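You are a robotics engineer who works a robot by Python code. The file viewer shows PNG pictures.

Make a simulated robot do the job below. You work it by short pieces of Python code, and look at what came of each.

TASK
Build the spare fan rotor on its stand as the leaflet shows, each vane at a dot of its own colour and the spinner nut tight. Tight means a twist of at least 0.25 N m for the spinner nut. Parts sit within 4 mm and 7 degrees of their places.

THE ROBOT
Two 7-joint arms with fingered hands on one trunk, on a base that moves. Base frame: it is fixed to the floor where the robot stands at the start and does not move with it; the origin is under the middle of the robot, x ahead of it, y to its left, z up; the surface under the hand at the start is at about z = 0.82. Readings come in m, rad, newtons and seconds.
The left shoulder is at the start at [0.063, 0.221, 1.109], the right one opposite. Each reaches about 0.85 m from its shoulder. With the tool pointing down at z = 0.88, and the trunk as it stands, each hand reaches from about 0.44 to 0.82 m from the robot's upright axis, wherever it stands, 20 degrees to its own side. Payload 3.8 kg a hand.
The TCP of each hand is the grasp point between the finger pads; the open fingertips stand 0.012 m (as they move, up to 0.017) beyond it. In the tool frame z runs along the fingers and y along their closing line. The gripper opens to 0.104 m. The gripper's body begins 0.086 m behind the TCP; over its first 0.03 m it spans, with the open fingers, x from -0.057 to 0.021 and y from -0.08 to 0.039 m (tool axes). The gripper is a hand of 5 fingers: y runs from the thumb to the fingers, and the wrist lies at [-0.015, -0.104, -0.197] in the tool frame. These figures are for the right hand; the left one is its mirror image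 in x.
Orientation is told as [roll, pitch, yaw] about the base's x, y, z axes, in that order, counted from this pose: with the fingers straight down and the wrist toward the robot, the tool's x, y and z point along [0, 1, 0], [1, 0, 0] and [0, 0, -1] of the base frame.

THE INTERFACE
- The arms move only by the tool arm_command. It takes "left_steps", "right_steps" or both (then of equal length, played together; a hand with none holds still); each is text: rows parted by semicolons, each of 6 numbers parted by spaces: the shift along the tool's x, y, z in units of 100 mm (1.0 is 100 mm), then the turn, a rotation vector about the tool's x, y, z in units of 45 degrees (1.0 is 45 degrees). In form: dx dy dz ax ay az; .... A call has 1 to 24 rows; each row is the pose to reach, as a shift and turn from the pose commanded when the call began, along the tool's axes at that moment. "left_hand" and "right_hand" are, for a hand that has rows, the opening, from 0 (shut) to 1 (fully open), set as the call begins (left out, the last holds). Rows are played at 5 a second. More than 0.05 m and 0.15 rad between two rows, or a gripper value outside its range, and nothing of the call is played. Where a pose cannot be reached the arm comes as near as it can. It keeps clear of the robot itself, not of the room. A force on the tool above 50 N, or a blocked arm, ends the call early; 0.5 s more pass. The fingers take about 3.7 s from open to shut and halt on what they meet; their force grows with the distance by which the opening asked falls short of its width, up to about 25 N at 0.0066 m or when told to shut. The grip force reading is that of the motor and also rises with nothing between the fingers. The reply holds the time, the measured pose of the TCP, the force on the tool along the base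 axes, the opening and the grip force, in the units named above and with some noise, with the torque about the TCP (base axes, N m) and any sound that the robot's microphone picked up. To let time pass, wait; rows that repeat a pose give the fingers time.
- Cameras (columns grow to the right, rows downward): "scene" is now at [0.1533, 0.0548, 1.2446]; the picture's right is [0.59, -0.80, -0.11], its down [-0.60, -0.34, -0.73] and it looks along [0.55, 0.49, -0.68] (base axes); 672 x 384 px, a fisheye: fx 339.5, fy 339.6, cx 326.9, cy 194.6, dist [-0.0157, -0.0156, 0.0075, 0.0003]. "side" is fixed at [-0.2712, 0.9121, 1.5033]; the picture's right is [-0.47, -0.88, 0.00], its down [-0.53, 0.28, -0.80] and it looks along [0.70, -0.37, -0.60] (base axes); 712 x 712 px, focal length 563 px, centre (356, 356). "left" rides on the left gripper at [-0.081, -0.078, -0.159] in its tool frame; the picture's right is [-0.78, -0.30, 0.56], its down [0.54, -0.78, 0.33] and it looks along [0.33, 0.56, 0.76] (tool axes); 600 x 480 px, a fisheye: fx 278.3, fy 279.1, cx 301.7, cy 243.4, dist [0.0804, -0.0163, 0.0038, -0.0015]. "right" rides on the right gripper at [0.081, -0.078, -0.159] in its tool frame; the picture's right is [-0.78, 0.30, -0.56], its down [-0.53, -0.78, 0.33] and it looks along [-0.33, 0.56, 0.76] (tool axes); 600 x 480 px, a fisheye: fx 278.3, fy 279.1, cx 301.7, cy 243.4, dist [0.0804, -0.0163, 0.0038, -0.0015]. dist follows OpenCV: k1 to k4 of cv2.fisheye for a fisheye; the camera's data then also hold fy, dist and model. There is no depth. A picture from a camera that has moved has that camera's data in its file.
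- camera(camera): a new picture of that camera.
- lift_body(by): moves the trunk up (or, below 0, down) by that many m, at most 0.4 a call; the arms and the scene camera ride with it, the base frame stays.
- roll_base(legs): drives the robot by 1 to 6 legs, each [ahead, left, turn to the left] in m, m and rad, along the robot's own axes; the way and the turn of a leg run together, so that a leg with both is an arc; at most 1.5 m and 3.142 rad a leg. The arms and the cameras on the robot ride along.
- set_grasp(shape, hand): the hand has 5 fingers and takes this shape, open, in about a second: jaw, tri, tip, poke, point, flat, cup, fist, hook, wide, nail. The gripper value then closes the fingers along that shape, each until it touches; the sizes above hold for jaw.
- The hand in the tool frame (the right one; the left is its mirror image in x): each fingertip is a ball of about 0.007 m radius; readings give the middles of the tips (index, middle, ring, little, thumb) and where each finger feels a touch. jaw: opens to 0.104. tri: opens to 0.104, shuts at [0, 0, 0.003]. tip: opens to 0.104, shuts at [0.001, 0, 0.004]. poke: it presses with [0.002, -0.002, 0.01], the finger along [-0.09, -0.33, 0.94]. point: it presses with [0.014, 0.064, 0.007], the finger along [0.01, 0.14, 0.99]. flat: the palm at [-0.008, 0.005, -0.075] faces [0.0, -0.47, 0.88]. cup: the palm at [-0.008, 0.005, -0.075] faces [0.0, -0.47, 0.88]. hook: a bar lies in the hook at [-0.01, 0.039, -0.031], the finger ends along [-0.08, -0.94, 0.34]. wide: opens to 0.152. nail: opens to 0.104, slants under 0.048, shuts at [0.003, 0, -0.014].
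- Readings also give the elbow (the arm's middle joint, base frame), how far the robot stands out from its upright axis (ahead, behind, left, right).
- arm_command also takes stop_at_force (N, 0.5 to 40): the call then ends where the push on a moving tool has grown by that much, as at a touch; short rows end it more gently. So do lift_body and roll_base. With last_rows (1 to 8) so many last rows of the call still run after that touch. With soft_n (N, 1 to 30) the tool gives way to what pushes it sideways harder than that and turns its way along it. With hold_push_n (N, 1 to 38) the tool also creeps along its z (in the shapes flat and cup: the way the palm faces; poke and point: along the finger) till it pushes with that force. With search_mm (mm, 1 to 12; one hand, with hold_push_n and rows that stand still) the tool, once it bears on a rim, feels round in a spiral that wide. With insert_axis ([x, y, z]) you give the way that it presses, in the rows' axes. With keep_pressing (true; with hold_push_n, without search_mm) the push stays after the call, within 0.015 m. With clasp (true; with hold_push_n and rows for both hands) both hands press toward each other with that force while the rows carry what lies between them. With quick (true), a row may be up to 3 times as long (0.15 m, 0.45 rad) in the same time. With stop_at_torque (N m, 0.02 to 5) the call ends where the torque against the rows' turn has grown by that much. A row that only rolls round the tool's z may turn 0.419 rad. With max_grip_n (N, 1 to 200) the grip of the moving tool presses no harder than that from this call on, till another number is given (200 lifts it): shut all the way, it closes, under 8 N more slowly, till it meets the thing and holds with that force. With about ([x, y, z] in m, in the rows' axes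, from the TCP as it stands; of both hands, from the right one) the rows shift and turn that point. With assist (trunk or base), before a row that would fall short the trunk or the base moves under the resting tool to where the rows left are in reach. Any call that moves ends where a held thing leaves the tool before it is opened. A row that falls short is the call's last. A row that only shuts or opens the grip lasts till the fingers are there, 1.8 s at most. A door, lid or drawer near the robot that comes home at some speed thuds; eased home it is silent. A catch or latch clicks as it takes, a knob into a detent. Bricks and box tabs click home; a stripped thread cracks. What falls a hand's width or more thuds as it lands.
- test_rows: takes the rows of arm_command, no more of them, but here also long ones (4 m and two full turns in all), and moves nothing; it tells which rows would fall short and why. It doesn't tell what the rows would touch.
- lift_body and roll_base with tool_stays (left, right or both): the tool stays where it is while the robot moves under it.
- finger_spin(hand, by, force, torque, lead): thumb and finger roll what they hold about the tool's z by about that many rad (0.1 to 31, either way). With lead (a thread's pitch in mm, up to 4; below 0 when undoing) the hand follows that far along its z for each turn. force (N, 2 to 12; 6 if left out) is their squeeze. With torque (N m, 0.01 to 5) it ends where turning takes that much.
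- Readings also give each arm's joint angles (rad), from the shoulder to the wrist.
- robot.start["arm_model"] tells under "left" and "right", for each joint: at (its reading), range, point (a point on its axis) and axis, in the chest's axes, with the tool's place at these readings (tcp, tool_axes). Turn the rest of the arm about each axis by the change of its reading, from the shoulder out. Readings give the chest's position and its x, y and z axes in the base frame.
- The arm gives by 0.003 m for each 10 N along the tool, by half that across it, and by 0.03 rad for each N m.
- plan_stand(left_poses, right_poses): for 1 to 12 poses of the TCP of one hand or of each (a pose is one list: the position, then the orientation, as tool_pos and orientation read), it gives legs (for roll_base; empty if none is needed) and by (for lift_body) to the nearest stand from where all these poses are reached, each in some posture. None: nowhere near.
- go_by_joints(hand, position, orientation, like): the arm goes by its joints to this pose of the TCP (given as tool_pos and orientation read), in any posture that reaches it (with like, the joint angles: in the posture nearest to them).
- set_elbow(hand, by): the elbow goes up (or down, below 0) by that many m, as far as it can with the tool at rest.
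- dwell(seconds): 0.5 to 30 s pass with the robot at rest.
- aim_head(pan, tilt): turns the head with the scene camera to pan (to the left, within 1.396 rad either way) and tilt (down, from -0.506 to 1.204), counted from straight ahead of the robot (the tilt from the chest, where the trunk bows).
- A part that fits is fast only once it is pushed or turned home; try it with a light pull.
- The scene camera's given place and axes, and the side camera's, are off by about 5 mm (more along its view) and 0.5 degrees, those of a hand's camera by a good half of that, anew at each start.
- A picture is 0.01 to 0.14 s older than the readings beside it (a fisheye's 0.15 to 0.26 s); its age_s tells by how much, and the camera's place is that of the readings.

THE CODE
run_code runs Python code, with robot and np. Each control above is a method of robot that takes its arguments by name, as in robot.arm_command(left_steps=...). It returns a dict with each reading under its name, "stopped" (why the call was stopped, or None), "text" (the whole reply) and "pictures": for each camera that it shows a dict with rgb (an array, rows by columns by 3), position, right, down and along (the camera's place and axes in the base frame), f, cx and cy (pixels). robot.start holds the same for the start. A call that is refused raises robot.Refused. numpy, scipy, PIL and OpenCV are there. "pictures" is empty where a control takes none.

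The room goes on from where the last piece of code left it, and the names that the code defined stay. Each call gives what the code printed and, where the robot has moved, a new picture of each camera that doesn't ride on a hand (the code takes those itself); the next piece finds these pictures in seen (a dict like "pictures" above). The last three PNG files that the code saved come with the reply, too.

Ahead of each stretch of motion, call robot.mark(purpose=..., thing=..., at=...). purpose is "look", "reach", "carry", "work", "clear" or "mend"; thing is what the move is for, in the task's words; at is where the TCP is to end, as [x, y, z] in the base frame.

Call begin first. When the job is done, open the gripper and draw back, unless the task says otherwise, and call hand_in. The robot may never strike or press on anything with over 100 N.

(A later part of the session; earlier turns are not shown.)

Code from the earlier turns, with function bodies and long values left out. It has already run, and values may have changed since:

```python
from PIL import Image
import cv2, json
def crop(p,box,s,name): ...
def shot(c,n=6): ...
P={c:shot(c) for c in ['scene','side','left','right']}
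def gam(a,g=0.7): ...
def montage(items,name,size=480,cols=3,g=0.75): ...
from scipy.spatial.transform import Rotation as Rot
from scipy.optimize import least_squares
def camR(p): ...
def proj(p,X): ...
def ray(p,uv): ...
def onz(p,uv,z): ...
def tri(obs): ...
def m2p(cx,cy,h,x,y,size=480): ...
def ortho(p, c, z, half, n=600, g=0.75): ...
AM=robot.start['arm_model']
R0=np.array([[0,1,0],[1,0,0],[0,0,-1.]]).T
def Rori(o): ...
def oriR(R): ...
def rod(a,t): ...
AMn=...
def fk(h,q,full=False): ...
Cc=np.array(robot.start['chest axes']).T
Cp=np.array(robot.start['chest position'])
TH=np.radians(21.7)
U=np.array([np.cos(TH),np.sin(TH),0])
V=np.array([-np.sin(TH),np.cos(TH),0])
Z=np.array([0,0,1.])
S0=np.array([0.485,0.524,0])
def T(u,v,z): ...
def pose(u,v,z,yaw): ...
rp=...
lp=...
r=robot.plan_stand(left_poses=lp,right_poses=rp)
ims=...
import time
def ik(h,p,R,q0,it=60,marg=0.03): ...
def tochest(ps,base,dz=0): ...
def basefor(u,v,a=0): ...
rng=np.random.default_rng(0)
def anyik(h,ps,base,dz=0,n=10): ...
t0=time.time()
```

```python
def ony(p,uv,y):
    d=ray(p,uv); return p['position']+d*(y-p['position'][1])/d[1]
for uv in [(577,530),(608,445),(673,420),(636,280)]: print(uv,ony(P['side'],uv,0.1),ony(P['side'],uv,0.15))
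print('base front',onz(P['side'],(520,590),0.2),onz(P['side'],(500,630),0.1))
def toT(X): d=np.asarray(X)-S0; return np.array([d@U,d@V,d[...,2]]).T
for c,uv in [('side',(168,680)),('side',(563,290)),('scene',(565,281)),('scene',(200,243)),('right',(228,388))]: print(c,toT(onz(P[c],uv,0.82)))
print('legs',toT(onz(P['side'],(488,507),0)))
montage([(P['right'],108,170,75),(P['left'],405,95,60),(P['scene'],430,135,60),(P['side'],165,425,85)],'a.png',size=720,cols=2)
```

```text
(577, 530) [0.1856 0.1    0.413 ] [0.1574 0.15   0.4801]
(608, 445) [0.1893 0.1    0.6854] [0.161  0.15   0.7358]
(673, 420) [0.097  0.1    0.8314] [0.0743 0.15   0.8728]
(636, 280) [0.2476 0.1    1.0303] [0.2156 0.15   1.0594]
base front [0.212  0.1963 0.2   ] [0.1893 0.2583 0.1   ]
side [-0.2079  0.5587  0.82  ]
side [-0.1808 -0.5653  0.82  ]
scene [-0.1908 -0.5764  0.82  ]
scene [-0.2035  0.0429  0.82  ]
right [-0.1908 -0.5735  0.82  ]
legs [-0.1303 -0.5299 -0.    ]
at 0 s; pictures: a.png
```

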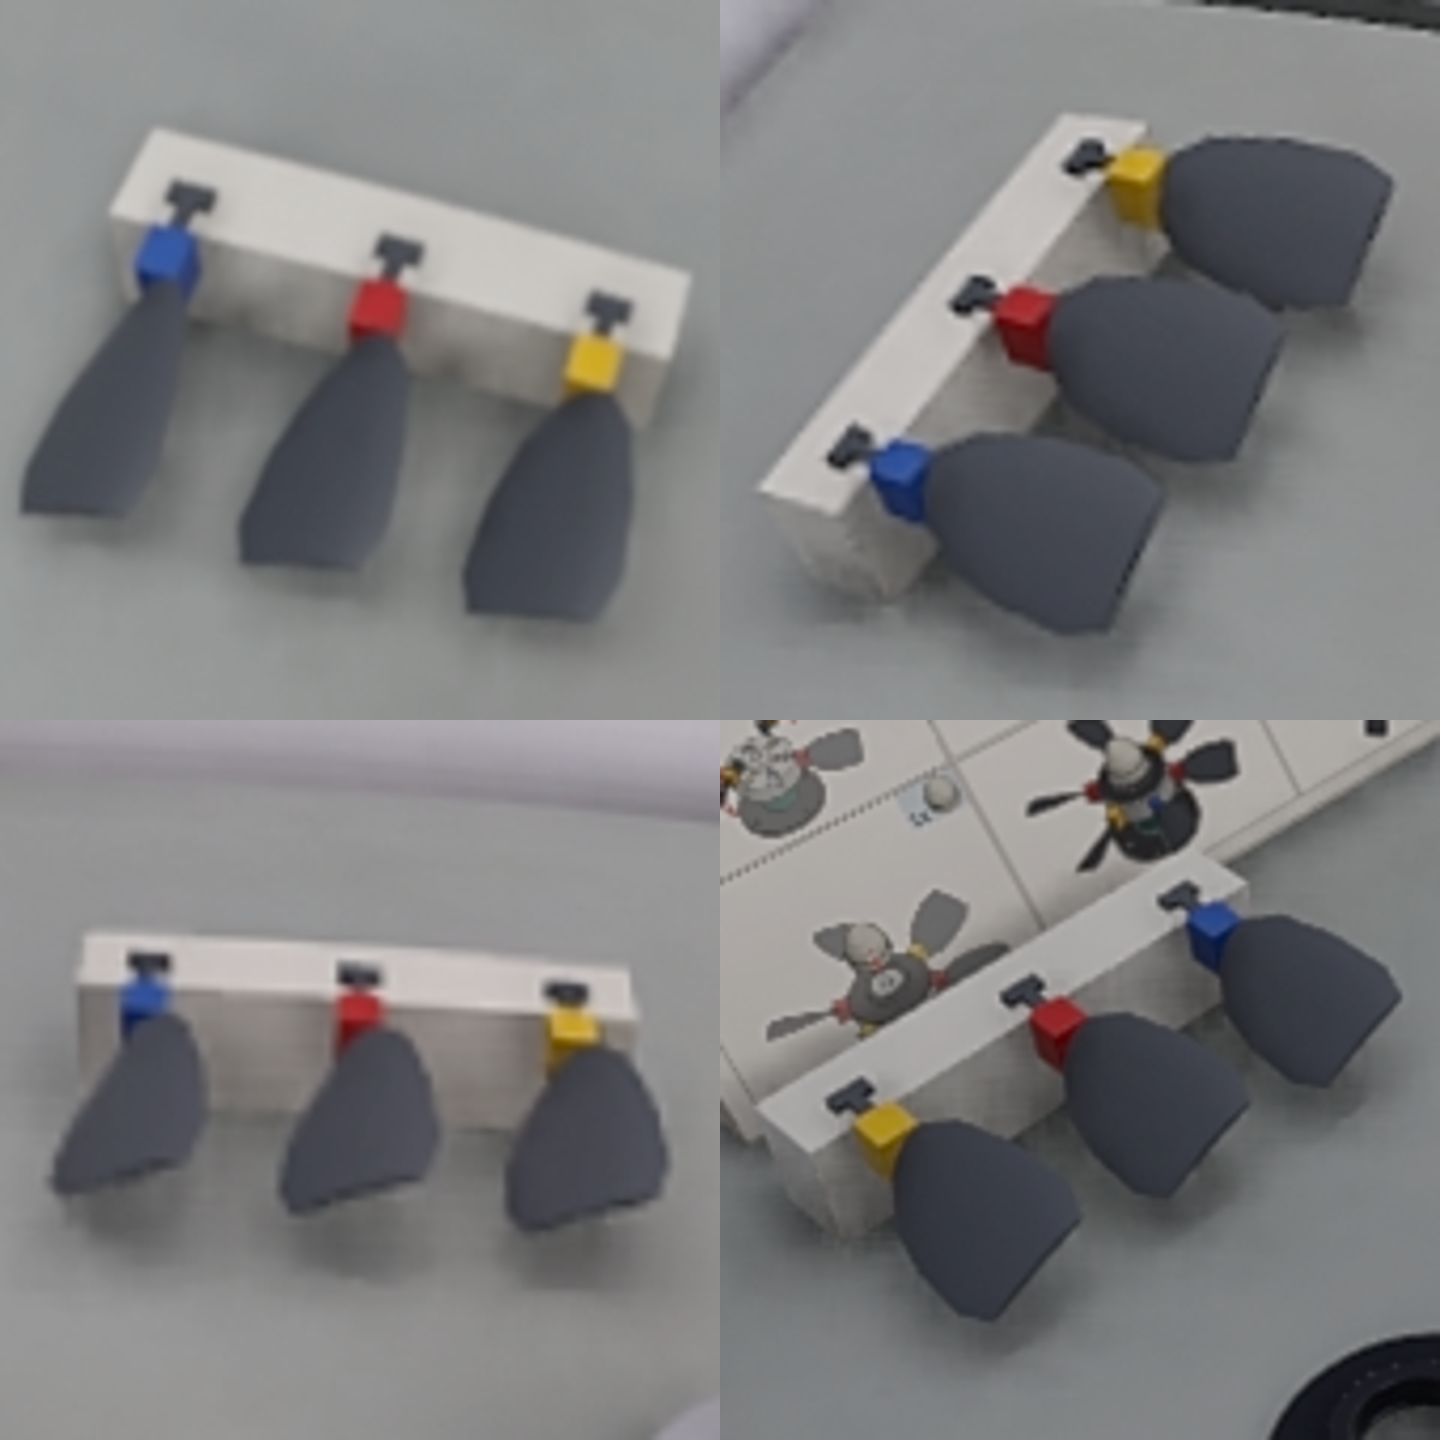

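```python
Rr=lambda x,y:('right',m2p(108,170,75,x,y,720)); Ll=lambda x,y:('left',m2p(405,95,60,x,y,720)); Sc=lambda x,y:('scene',m2p(430,135,60,x,y,720))
rh=lambda x,y:('right',m2p(170,308,40,x,y)); lh=lambda x,y:('left',m2p(522,80,40,x,y)); sh=lambda x,y:('scene',m2p(505,213,40,x,y))
ds=lambda x,y:('side',m2p(348,350,40,x,y)); ls=lambda x,y:('left',m2p(350,258,40,x,y)); ss=lambda x,y:('scene',m2p(262,152,40,x,y))
F={'rackBL':[Rr(156,128),Ll(758,489),Sc(84,933)],'rackFL':[Rr(110,211),Ll(838,513),Sc(77,982)],'rackBR':[Rr(692,274),Ll(1062,115),Sc(629,969)],'rackFR':[Rr(668,359),Ll(1148,122),Sc(638,1020)],
'Tb':[Rr(191,197),Ll(850,447),Sc(149,962)],'Tr':[Rr(400,251),Ll(972,296),Sc(359,975)],'Ty':[Rr(609,308),Ll(1084,157),Sc(566,992)],
'Cy':[Rr(594,358),Ll(1139,168),Sc(573,1021)],'Cb':[Rr(165,251),Ll(901,460),Sc(145,991)],
'bUp':[Rr(124,515),Ll(1165,490),Sc(187,1160)],'bLo':[Rr(22,512),Ll(1110,630),Sc(59,1195)],'yUp':[Rr(597,619),Ll(1393,181),Sc(658,1199)],'yLo':[Rr(467,611),Ll(1347,306),Sc(520,1232)],
'bore':[rh(252,231),lh(722,165),sh(1220,171)],'rd':[rh(151,301),lh(753,257),sh(1145,248)],'yd':[rh(253,350),lh(809,216),sh(1237,281)],'bd':[rh(144,187),lh(666,242),sh(1119,177)],'yd2':[rh(236,128),lh(640,189)],'bd2':[rh(342,287),sh(1297,240)],
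'top':[ds(238,503),ls(522,573),ss(1122,520)],'shl':[ds(240,658),ls(629,651),ss(1161,669)],
'b1':[ds(76,807),ls(558,744)],'b2':[ds(256,904),ls(725,894),ss(1060,865)],'b3':[ds(403,788),ls(894,680),ss(1262,883)],'b4':[ls(711,546),ss(1339,740)],
'leafTR':[('side',np.array([832/4-.5,180+52/4-.5])),('left',np.array([349/2-.5,254/2-.5])),('scene',np.array([160+1087/8-.5,34/8-.5]))],
'leafBR':[('side',np.array([1087/4-.5,180+596/4-.5])),('left',np.array([573/2-.5,418/2-.5])),('scene',np.array([160+1058/8-.5,940/8-.5]))],
'ring':[('side',m2p(244,513,40,237,207)),('left',m2p(270,430,40,1137,292)),('scene',m2p(135,187,40,145,710))],
}
def adj(p,x):
    q=dict(p);R=camR(p)@Rot.from_rotvec(x[3:6]).as_matrix();q['position']=p['position']+camR(p)@x[:3]
    q['right'],q['down'],q['along']=R.T;return q
cams=['scene','side','left','right'];names=list(F)
sg={'scene':[.003,.003,.005]+[.005]*3,'side':[.003,.003,.005]+[.005]*3,'left':[.002,.002,.003]+[.003]*3,'right':[.002,.002,.003]+[.003]*3}
def res(x):
    Q={c:adj(P[c],x[6*i:6*i+6]) for i,c in enumerate(cams)};X=x[24:].reshape(-1,3)
    r=[x[6*i:6*i+6]/sg[c] for i,c in enumerate(cams)]
    for j,n in enumerate(names):
        for c,uv in F[n]: r.append((proj(Q[c],X[j])-uv)/0.35)
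    return np.concatenate(r)
x0=np.r_[np.zeros(24),np.ravel([tri([(P[c],uv) for c,uv in F[n]])[0] for n in names])]
s=least_squares(res,x0,loss='soft_l1',x_scale=0.001);print(np.sqrt(np.mean(s.fun[24:]**2))*.35)
CAL={c:s.x[6*i:6*i+6] for i,c in enumerate(cams)};print(CAL)
XF=dict(zip(names,s.x[24:].reshape(-1,3)))
for n in names: print(n,XF[n],toT(XF[n]))
Q={c:adj(P[c],CAL[c]) for c in cams}
for n,xy in dict(Ty=(850,1097),Tr=(1023,992),Tb=(1178,895),Cy=(885,1124),Cr=(1058,1017),Cb=(1215,920)).items(): print('L',n,toT(onz(Q['side'],m2p(165,425,85,*xy,720),XF['Tb'][2])))
```

```text
0.2012505739226795
{'scene': array([ 0.0008,  0.003 ,  0.0052,  0.0019, -0.0053, -0.0009]), 'side': array([ 0.0009,  0.0011, -0.0013, -0.0062,  0.0048,  0.004 ]), 'left': array([-0.0025, -0.0028, -0.0007,  0.0019,  0.0013, -0.0031]), 'right': array([-0.0006,  0.0008, -0.0008, -0.0009, -0.0005, -0.0004])}
rackBL [0.7329 0.3781 0.8725] [ 0.1764 -0.2273  0.8725]
rackFL [0.6976 0.3632 0.8734] [ 0.1381 -0.228   0.8734]
rackBR [0.8108 0.1939 0.8721] [ 0.1807 -0.4272  0.8721]
rackFR [0.773  0.1793 0.8748] [ 0.1402 -0.4268  0.8748]
Tb [0.7183 0.345  0.8756] [ 0.1506 -0.2525  0.8756]
Tr [0.7475 0.276  0.8752] [ 0.1522 -0.3275  0.8752]
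Ty [0.7756 0.2069 0.876 ] [ 0.1527 -0.4021  0.876 ]
Cy [0.7549 0.1983 0.8766] [ 0.1303 -0.4024  0.8766]
Cb [0.6969 0.3358 0.8765] [ 0.1273 -0.2532  0.8765]
bUp [0.6217 0.2827 0.8715] [ 0.0378 -0.2747  0.8715]
bLo [0.6082 0.3206 0.8513] [ 0.0393 -0.2346  0.8513]
yUp [0.6809 0.1449 0.8695] [ 0.0418 -0.4247  0.8695]
yLo [0.6661 0.1837 0.8503] [ 0.0425 -0.3831  0.8503]
bore [0.5864 0.0637 0.8675] [-0.0759 -0.4652  0.8675]
rd [0.5624 0.0762 0.8533] [-0.0936 -0.4447  0.8533]
yd [0.5638 0.049  0.8531] [-0.1024 -0.4705  0.8531]
bd [0.5854 0.0907 0.8532] [-0.0669 -0.4397  0.8532]
yd2 [0.6094 0.0781 0.8529] [-0.0493 -0.4603  0.8529]
bd2 [0.588  0.0365 0.8531] [-0.0845 -0.491   0.8531]
top [0.4833 0.5229 0.9477] [-0.002  -0.0004  0.9477]
shl [0.4833 0.5235 0.8913] [-0.0018  0.0001  0.8913]
b1 [0.504  0.5721 0.8361] [0.0355 0.0376 0.8361]
b2 [0.4347 0.5437 0.8358] [-0.0395  0.0369  0.8358]
b3 [0.4638 0.4746 0.8348] [-0.038  -0.038   0.8348]
b4 [0.5329 0.5029 0.8358] [ 0.0368 -0.0373  0.8358]
leafTR [0.8075 0.6614 1.0865] [0.3505 0.0084 1.0865]
leafBR [0.6718 0.6068 0.8279] [0.2042 0.0078 0.8279]
ring [0.2538 0.8136 0.8384] [-0.1078  0.3545  0.8384]
L Ty [0.1411 0.405  0.8756]
L Tr [0.1418 0.3304 0.8756]
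L Tb [0.1439 0.2555 0.8756]
L Cy [0.1186 0.4043 0.8756]
L Cr [0.1191 0.33   0.8756]
L Cb [0.1195 0.2556 0.8756]
at 0 s; pictures: none, as the robot has not moved
```

```python
def margin(h,q): r=AMn[h]['rng']; return np.minimum(q-r[:,0],r[:,1]-q)
def relax(h,q,p,R,n=3):
    r=AMn[h]['rng']
    for _ in range(n):
        pp,RR,pts,axs=fk(h,q,True);J=np.vstack([np.cross(axs,pp-pts).T,0.3*axs.T]);nv=np.linalg.svd(J)[2][-1]
        g=1/(q-r[:,0])**2-1/(r[:,1]-q)**2; st=np.clip(0.01*g@nv,-.08,.08)
        q2,ok=ik(h,p,R,q+st*nv,it=8)
        if ok:q=q2
    return q
def follow(h,q,poses,base,dz,n=10):
    out=[]
    for a,b in zip(poses[:-1],poses[1:]):
        mm=9
        for t in np.linspace(0,1,n+1)[1:]:
            p,R=tochest(np.array(a)*(1-t)+np.array(b)*t,base,dz);q,ok=ik(h,p,R,q,it=25)
            if not ok: mm=-1
            else: q=relax(h,q,p,R,2);mm=min(mm,margin(h,q).min())
        out.append((round(mm,2),q.copy()))
    return out
def slotpose(a,yaw,z=.93): return pose(.064*np.cos(np.radians(a)),.064*np.sin(np.radians(a)),z,yaw)
A=[pose(0,0,.95,30),pose(.125,-.33,.87,-90),slotpose(270,0),pose(.125,-.405,.87,-90),slotpose(330,60),pose(.125,-.255,.87,-90),slotpose(210,-60)]
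B=[pose(0,0,.95,30),pose(.125,-.33,.87,90),slotpose(90,0),pose(.125,-.405,.87,90),slotpose(150,60),pose(.125,-.255,.87,90),slotpose(30,-60)]
for u,dz in [(-.46,0),(-.5,0),(-.46,.1),(-.5,.1),(-.46,.2)]:
    b=basefor(u,0)
    for nm,seq in [('A',A),('B',B)]:
        st=pose(u+.588,.012,1.116+dz,0)
        o=follow('right',np.array(robot.start['right_joint angles']),[st]+seq,b,dz)
        print(u,dz,nm,[float(x[0]) for x in o])
        if (u,dz)==(-.46,.1):
            for x in o: print('    ',x[1].round(2),(Cc@fk('right',x[1],True)[2][3]+Cp+[0,0,dz]).round(2))
```

```text
-0.46 0 A [0.36, 0.25, 0.27, 0.28, -1.0, 0.27, 0.27]
-0.46 0 B [0.36, -1.0, -1.0, -1.0, -1.0, -1.0, -1.0]
-0.5 0 A [0.36, 0.27, 0.3, 0.37, -1.0, 0.14, 0.28]
-0.5 0 B [0.36, -1.0, -1.0, -1.0, -1.0, -1.0, -1.0]
-0.46 0.1 A [0.37, 0.32, 0.3, 0.32, -1.0, 0.31, 0.29]
     [ 1.63  0.7  -1.64  2.13 -2.28  1.13 -2.08] [ 0.3  -0.39  1.18]
     [ 1.59  0.71 -1.74  1.33 -2.14  1.68 -0.88] [ 0.3  -0.39  1.16]
     [ 1.83  0.72 -1.9   2.21 -2.37  1.32 -1.47] [ 0.3  -0.39  1.22]
     [ 1.67  0.82 -1.86  1.3  -2.1   1.55 -0.99] [ 0.28 -0.42  1.18]
     [ 1.96  0.74 -2.03  1.85 -1.67  0.58 -2.97] [ 0.29 -0.4   1.24]
     [ 1.68  0.54 -1.87  1.31 -2.    1.7  -0.74] [ 0.33 -0.35  1.18]
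     [ 2.07  0.15 -2.06  1.97 -1.66  1.67 -0.34] [ 0.35 -0.24  1.28]
-0.46 0.1 B [0.37, -1.0, -1.0, -1.0, -1.0, -1.0, -1.0]
     [ 1.63  0.7  -1.64  2.13 -2.28  1.13 -2.08] [ 0.3  -0.39  1.18]
     [ 1.46  0.45 -2.54  0.06 -2.83 -1.61 -2.1 ] [ 0.31 -0.33  1.1 ]
     [ 1.31 -0.26 -2.54  0.06 -2.83 -0.53 -0.66] [ 0.3  -0.13  1.07]
     [ 1.45  0.56 -2.54  0.06 -2.83 -1.62 -2.19] [ 0.3  -0.36  1.11]
     [ 1.47 -0.19 -2.54  0.06 -2.83 -1.32 -1.24] [ 0.33 -0.15  1.1 ]
     [ 1.46  0.33 -2.54  0.06 -2.83 -1.57 -2.01] [ 0.33 -0.3   1.1 ]
     [ 2.01 -0.1  -2.11  1.38 -1.61  1.58 -0.68] [ 0.35 -0.17  1.27]
-0.5 0.1 A [0.37, 0.37, 0.38, 0.46, -1.0, 0.21, 0.3]
-0.5 0.1 B [0.37, -1.0, -1.0, -1.0, -1.0, -1.0, -1.0]
-0.46 0.2 A [0.32, 0.22, 0.26, 0.27, -1.0, 0.28, 0.31]
-0.46 0.2 B [0.32, -1.0, -1.0, -1.0, -1.0, -1.0, -1.0]
at 0 s; pictures: none, as the robot has not moved
```

```python
def sweep(h,ps,base,dz,n=60):
    p,R=tochest(ps,base,dz);m=AMn[h];out=[]
    for i in range(n):
        q,ok=ik(h,p,R,rng.uniform(m['rng'][:,0],m['rng'][:,1]),it=50)
        if ok: out.append(np.r_[q,Cc@fk(h,q,True)[2][3]+Cp+[0,0,dz]])
    out=np.array(out);return out[np.lexsort((out[:,2],np.sign(out[:,5])))].round(2)
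for u,dz in [(-.48,.1),(-.48,0)]:
    print(u,dz);print(sweep('right',slotpose(330,60),basefor(u,0),dz,40))
print('left');print(sweep('left',slotpose(30,-60),basefor(-.48,0),.1,30))
print('pick');print(sweep('right',pose(.125,-.255,.87,-90),basefor(-.48,0),.1,30))
```

```text
-0.48 0.1
[[ 2.3   0.38 -2.53  1.73  2.52 -0.24 -0.53  0.31 -0.31  1.33]
 [ 2.14  0.55 -2.29  1.73  1.95 -0.39 -0.14  0.31 -0.35  1.29]
 [ 2.14  0.55 -2.29  1.73  1.95 -0.4  -0.14  0.31 -0.35  1.29]
 [ 2.12  0.56 -2.27  1.73  1.92 -0.41 -0.12  0.31 -0.36  1.28]
 [ 1.43  0.71 -1.4   1.73  1.36 -0.92 -0.06  0.29 -0.39  1.14]
 [ 1.06  0.59 -0.93  1.73  1.13 -1.19 -0.17  0.27 -0.36  1.06]
 [ 1.03  0.56 -0.88  1.73  1.11 -1.23 -0.19  0.27 -0.36  1.05]
 [ 0.91  0.46 -0.71  1.73  1.   -1.34 -0.25  0.26 -0.33  1.02]
 [ 0.88  0.44 -0.68  1.73  0.97 -1.36 -0.27  0.26 -0.33  1.01]
 [ 0.72  0.18 -0.41  1.73  0.73 -1.57 -0.44  0.23 -0.26  0.97]
 [ 0.71  0.16 -0.38  1.73  0.71 -1.58 -0.46  0.23 -0.26  0.97]
 [ 0.62 -0.36  0.01  1.73  0.19 -1.79 -0.89  0.2  -0.12  0.97]
 [-1.09  2.54  0.97  1.73  1.81 -0.48 -0.08  0.31 -0.37  1.27]
 [-1.09  2.54  0.97  1.73  1.81 -0.48 -0.08  0.31 -0.37  1.27]
 [ 2.2   0.49 -2.38  1.73 -1.05  0.33  2.92  0.31 -0.34  1.3 ]
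 [ 2.19  0.5  -2.36  1.73 -1.07  0.34  2.94  0.31 -0.34  1.3 ]
 [ 0.62 -0.23 -0.08  1.73 -2.81  1.76  2.37  0.21 -0.15  0.96]]
-0.48 0
[[ 2.55  0.39 -2.54  1.76  2.73 -0.4  -0.61  0.27 -0.32  1.29]
 [ 2.55  0.39 -2.54  1.76  2.73 -0.4  -0.61  0.27 -0.32  1.29]
 [ 1.51  0.7  -1.21  1.76  1.44 -1.15 -0.04  0.3  -0.39  1.06]
 [ 1.18  0.52 -0.79  1.76  1.19 -1.43 -0.11  0.3  -0.35  0.98]
 [ 1.15  0.5  -0.75  1.76  1.16 -1.46 -0.12  0.29 -0.34  0.97]
 [ 1.11  0.46 -0.69  1.76  1.12 -1.5  -0.14  0.29 -0.33  0.96]
 [ 0.91  0.12 -0.35  1.76  0.77 -1.79 -0.35  0.28 -0.25  0.91]
 [ 0.83 -0.26 -0.07  1.76  0.34 -1.97 -0.66  0.26 -0.14  0.9 ]
 [ 0.83 -0.27 -0.06  1.76  0.33 -1.97 -0.67  0.26 -0.14  0.9 ]
 [ 0.83 -0.27 -0.06  1.76  0.33 -1.97 -0.67  0.26 -0.14  0.9 ]
 [ 0.83 -0.27 -0.06  1.76  0.33 -1.98 -0.67  0.26 -0.14  0.9 ]
 [-0.83  2.54  0.94  1.76  2.1  -0.59 -0.18  0.29 -0.37  1.23]
 [-1.04  2.44  1.21  1.76  1.85 -0.75 -0.07  0.29 -0.39  1.18]
 [-1.12  2.43  1.31  1.76  1.78 -0.8  -0.05  0.3  -0.39  1.16]
 [ 2.54  0.4  -2.52  1.76 -0.45  0.41  2.56  0.28 -0.32  1.29]
 [ 2.49  0.46 -2.45  1.76 -0.63  0.44  2.7   0.28 -0.33  1.27]
 [ 2.3   0.61 -2.18  1.76 -1.06  0.6   2.97  0.29 -0.37  1.22]
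 [ 0.84 -0.21 -0.1   1.76 -2.74  1.96  2.53  0.26 -0.16  0.9 ]
 [-0.83  2.54  0.94  1.76 -1.05  0.59  2.96  0.29 -0.37  1.23]
 [-0.83  2.54  0.94  1.76 -1.05  0.59  2.96  0.29 -0.37  1.23]
 [-0.83  2.54  0.94  1.76 -1.05  0.59  2.96  0.29 -0.37  1.23]]
left
[[ 2.15  0.54 -2.3   1.73  1.96 -0.39 -0.14  0.31  0.35  1.29]
 [ 1.    0.54 -0.84  1.73  1.08 -1.25 -0.2   0.27  0.35  1.04]
 [ 0.9   0.45 -0.7   1.73  0.99 -1.35 -0.26  0.26  0.33  1.02]
 [ 0.89  0.44 -0.69  1.73  0.98 -1.36 -0.26  0.26  0.33  1.01]
 [ 0.62 -0.36  0.01  1.73  0.19 -1.79 -0.89  0.2   0.12  0.97]
 [ 0.62 -0.36  0.01  1.73  0.19 -1.79 -0.89  0.2   0.12  0.97]
 [ 0.62 -0.36  0.01  1.73  0.19 -1.79 -0.89  0.2   0.12  0.97]
 [-1.1   2.54  0.99  1.73  1.8  -0.48 -0.07  0.31  0.37  1.26]
 [-1.1   2.54  0.99  1.73  1.8  -0.48 -0.07  0.31  0.37  1.26]
 [-1.1   2.54  0.99  1.73  1.8  -0.48 -0.07  0.31  0.37  1.26]
 [ 2.19  0.5  -2.36  1.73 -1.08  0.35  2.95  0.31  0.34  1.3 ]
 [ 1.02  0.55 -0.87  1.73 -2.04  1.23  2.95  0.27  0.36  1.05]
 [ 0.83  0.36 -0.59  1.73 -2.24  1.43  2.82  0.25  0.31  1.  ]
 [ 0.82  0.35 -0.58  1.73 -2.25  1.44  2.82  0.25  0.31  1.  ]
 [ 0.64 -0.14 -0.16  1.73 -2.72  1.73  2.45  0.21  0.18  0.96]
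 [ 0.62 -0.24 -0.08  1.73 -2.82  1.76  2.36  0.21  0.15  0.96]]
pick
[[ 1.62  0.49 -1.78  1.18  1.08 -1.71  2.32  0.33 -0.33  1.16]
 [ 1.53  0.5  -1.63  1.18  0.96 -1.77  2.28  0.33 -0.34  1.14]
 [ 1.46  0.5  -1.51  1.18  0.86 -1.81  2.25  0.32 -0.33  1.13]
 [ 0.88 -0.32  0.24  1.18 -1.06 -1.72  1.35  0.26 -0.13  1.01]
 [ 0.88 -0.33  0.24  1.18 -1.07 -1.72  1.35  0.26 -0.13  1.01]
 [ 0.88 -0.33  0.25  1.18 -1.08 -1.71  1.34  0.26 -0.13  1.01]
 [ 0.89 -0.35  0.27  1.18 -1.1  -1.7   1.34  0.26 -0.13  1.01]
 [ 2.    0.25 -2.54  1.18 -1.42  1.33 -0.76  0.35 -0.28  1.25]
 [ 1.99  0.27 -2.5   1.18 -1.46  1.35 -0.75  0.35 -0.28  1.25]
 [ 1.26  0.46 -1.16  1.18 -2.59  1.92 -1.03  0.31 -0.33  1.09]
 [ 0.88 -0.3   0.2   1.18  2.11  1.74 -1.78  0.26 -0.14  1.01]]
at 0 s; pictures: none, as the robot has not moved
```

```python
tgt=T(-.49,0,0);d=tgt[:2]-np.array([-0.0016,-0.0007]);th=TH
al=np.linalg.solve(np.array([[np.sin(th),-(1-np.cos(th))],[1-np.cos(th),np.sin(th)]])/th,d);print(al)
robot.mark(purpose='reach',thing='hub',at=[float(x) for x in T(.097,.012,1.116)])
r=robot.roll_base(legs=[[float(al[0]),float(al[1]),float(th)]]);print(r['text'])
r=robot.aim_head(pan=0.0,tilt=0.68);print(r['text'])
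P1={c:shot(c) for c in cams}; r1=r
Image.fromarray(P1['left']['rgb']).resize((1200,960),Image.BICUBIC).save('b.png')
Image.fromarray(P1['right']['rgb']).resize((1200,960),Image.BICUBIC).save('c.png')
```

```text
[0.096  0.3335]
t: 2.7
left_tool_pos: [0.1614, 0.9317, 1.0882]
left_orientation: [-0.003, 0.0, 0.378]
left_force: [-0.2, -0.1, -0.4]
left_ft_torque: [0.02, -0.02, 0.0]
left_opening: 0.1038
left_finger_force: 0.0
left_shape: jaw
left_fingertips: [[-0.0048, 0.0581, 0.0034], [0.0106, 0.06, 0.0039], [0.0284, 0.0608, -0.0003], [0.0426, 0.0574, -0.0195], [-0.0005, -0.0594, 0.0016]]
left_joint angles: [0.119, 1.108, 1.086, 2.016, 1.375, -1.995, 0.033]
left_elbow: [-0.0899, 0.8293, 1.0013]
right_tool_pos: [0.5728, 0.5718, 1.1153]
right_orientation: [-0.002, 0.002, 0.377]
right_force: [-0.4, 0.5, -0.6]
right_ft_torque: [0.02, -0.02, 0.02]
right_opening: 0.1038
right_finger_force: 0.0
right_shape: jaw
right_fingertips: [[0.0059, 0.0581, 0.0032], [-0.0104, 0.0588, 0.0048], [-0.027, 0.0588, -0.0003], [-0.0429, 0.0568, -0.0188], [-0.0003, -0.0592, 0.002]]
right_joint angles: [1.957, 0.26, -1.225, 1.389, -2.037, 1.693, -2.117]
right_elbow: [0.4509, 0.2245, 1.1746]
trunk travel left (down, up): [-0.19, 0.266]
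robot x, y, heading: [0.0335, 0.3445, 0.379]
stands out: [0.663, 0.389, 0.562, 0.362]
chest position: [0.0533, 0.3539, 1.1153]
chest axes: [[0.9135, 0.362, -0.1854], [-0.3686, 0.9296, -0.0011], [0.1719, 0.0694, 0.9827]]
head pan, tilt: [0.641, 0.6]
t: 4.1
left_tool_pos: [0.1619, 0.9308, 1.0892]
left_orientation: [-0.001, 0.0, 0.378]
left_force: [-0.5, -0.1, 0.1]
left_ft_torque: [-0.02, -0.01, -0.01]
left_opening: 0.1038
left_finger_force: 0.1
left_shape: jaw
left_fingertips: [[-0.0048, 0.0581, 0.0034], [0.0106, 0.06, 0.0039], [0.0284, 0.0608, -0.0003], [0.0426, 0.0574, -0.0195], [-0.0005, -0.0594, 0.0016]]
left_joint angles: [0.119, 1.108, 1.086, 2.016, 1.375, -1.995, 0.033]
left_elbow: [-0.0899, 0.8293, 1.0013]
right_tool_pos: [0.5726, 0.5705, 1.115]
right_orientation: [0.0, 0.002, 0.377]
right_force: [-0.1, 1.4, 0.0]
right_ft_torque: [0.0, 0.01, -0.01]
right_opening: 0.1038
right_finger_force: 0.0
right_shape: jaw
right_fingertips: [[0.0059, 0.0581, 0.0032], [-0.0104, 0.0588, 0.0048], [-0.027, 0.0588, -0.0003], [-0.0429, 0.0568, -0.0188], [-0.0003, -0.0592, 0.002]]
right_joint angles: [1.957, 0.26, -1.225, 1.389, -2.037, 1.693, -2.117]
right_elbow: [0.4484, 0.2193, 1.1738]
trunk travel left (down, up): [-0.19, 0.266]
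robot x, y, heading: [0.0335, 0.3441, 0.379]
stands out: [0.663, 0.389, 0.561, 0.362]
chest position: [0.0538, 0.3526, 1.1152]
chest axes: [[0.9137, 0.3619, -0.1851], [-0.3683, 0.9297, -0.0001], [0.1721, 0.0683, 0.9827]]
head pan, tilt: [0.002, 0.681]
at 4 s; pictures: scene, side, b.png, c.png
```

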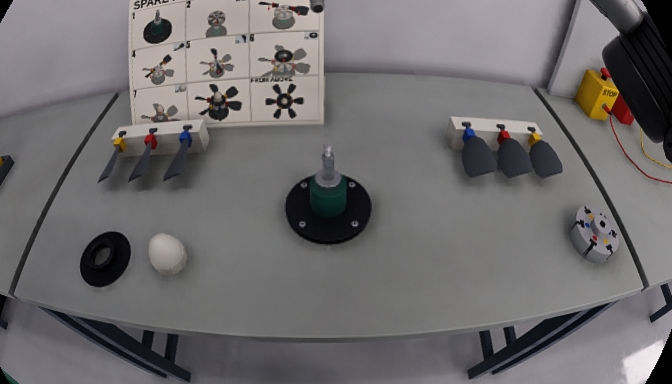

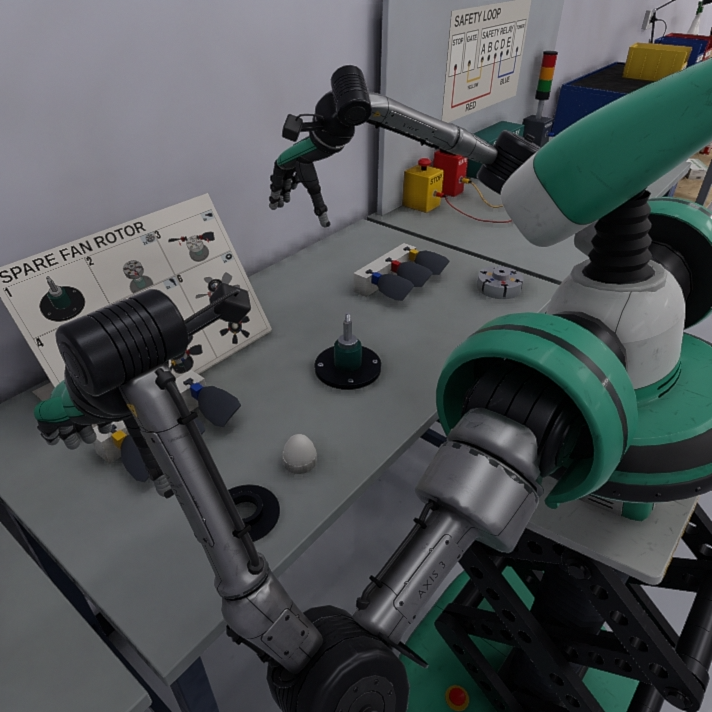

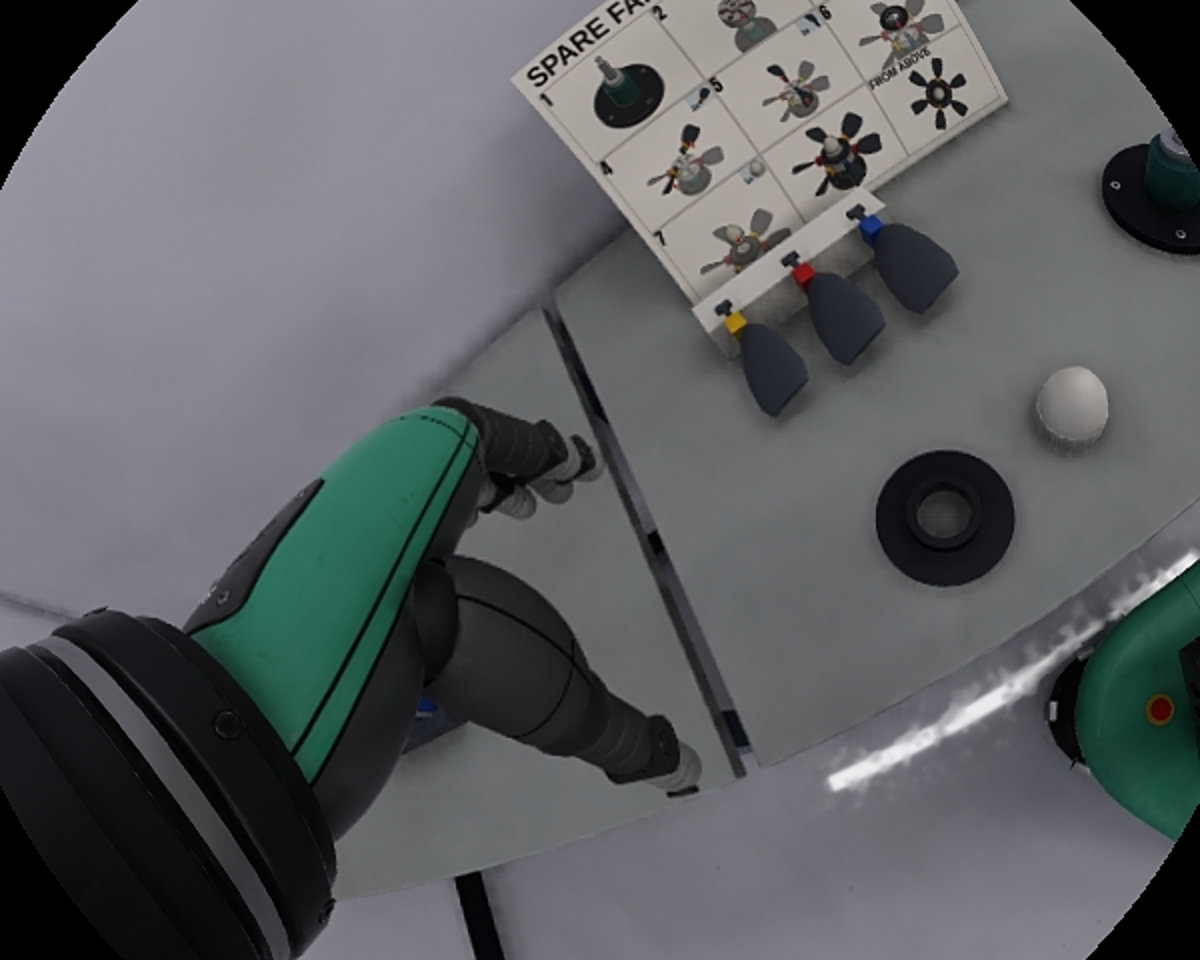

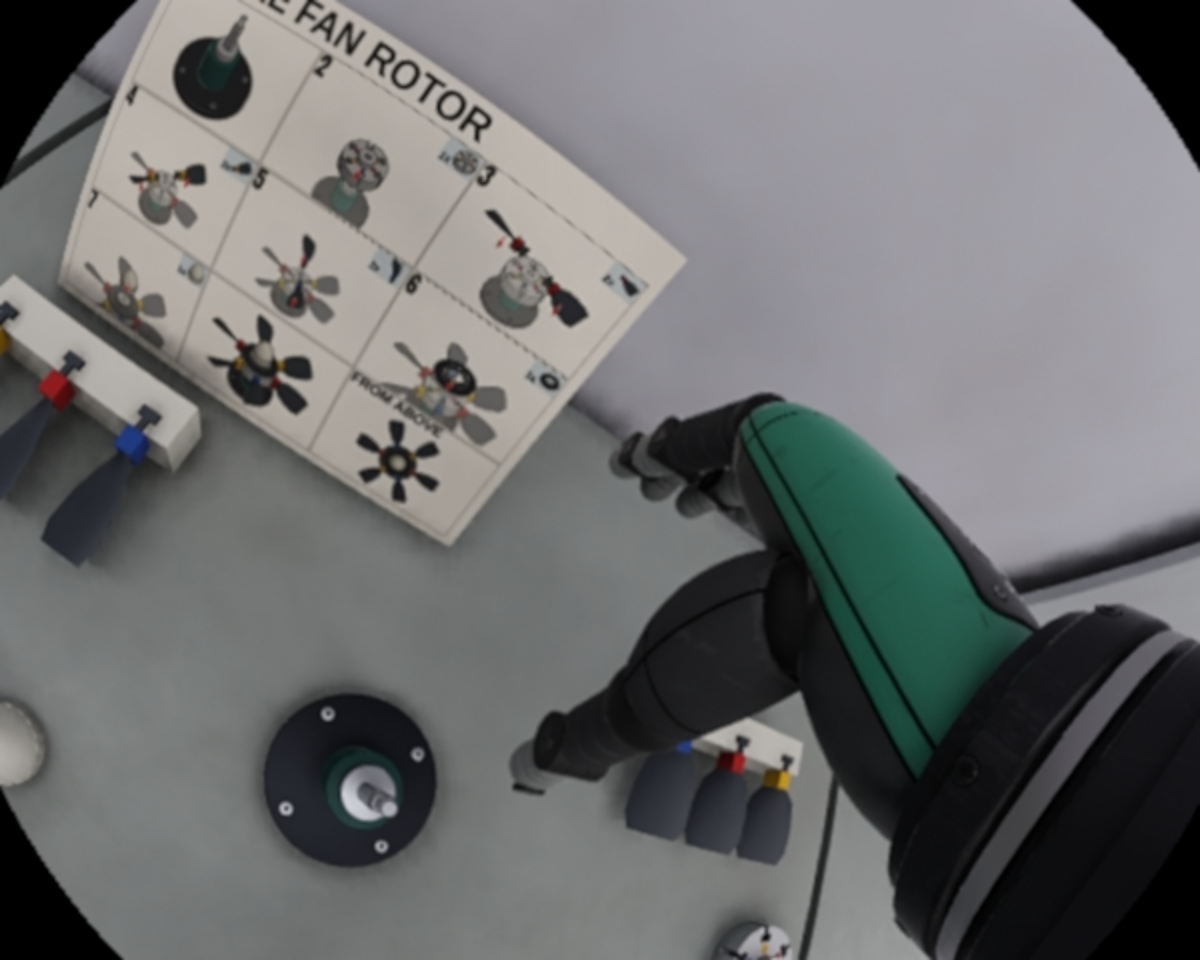

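```python
Q1={c:adj(P1[c],CAL[c]) for c in cams}
# rectified leaflet
def rect(p,o,ex,ey,w,h,s):
    a=(np.arange(int(w*s))+.5)/s;b=(np.arange(int(h*s))+.5)/s
    X=o+a[None,:,None]*ex+b[:,None,None]*ey
    uv=proj(p,X).astype(np.float32);return cv2.remap(p['rgb'],uv[...,0],uv[...,1],cv2.INTER_CUBIC)
ey=XF['leafBR']-XF['leafTR'];hh=np.linalg.norm(ey);ey/=hh
Image.fromarray(gam(rect(Q['side'],XF['leafTR']+0.38*V,-V,ey,.38,hh,3600))).save('b.png')
Image.fromarray(gam(rect(Q1['right'],XF['leafTR']+0.38*V,-V,ey,.38,hh,3600))).save('c.png')
montage([(P1['right'],184,396,22),(P1['scene'],328,166,25),(P1['left'],536,204,28),(P1['left'],472,258,38),(P1['scene'],167,254,28),(P1['scene'],105,258,34)],'a.png')
# noise of the camera pose data
ps=[robot.camera(camera='right') for _ in range(12)]
print(ps[0].keys())
print(np.std([p['pictures']['right']['position'] for p in ps],0),np.std([p['pictures']['right']['along'] for p in ps],0))
print(P1['right']['position'],P1['right']['along'],P1['scene']['position'])
```

```text
dict_keys(['stopped', 'text', 'taken', 'pictures'])
[0. 0. 0.] [0. 0. 0.]
[0.4704 0.6151 1.2753] [ 0.6387 -0.1062 -0.7621] [0.1865 0.4052 1.2346]
at 4 s; pictures: b.png, c.png, a.png
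```

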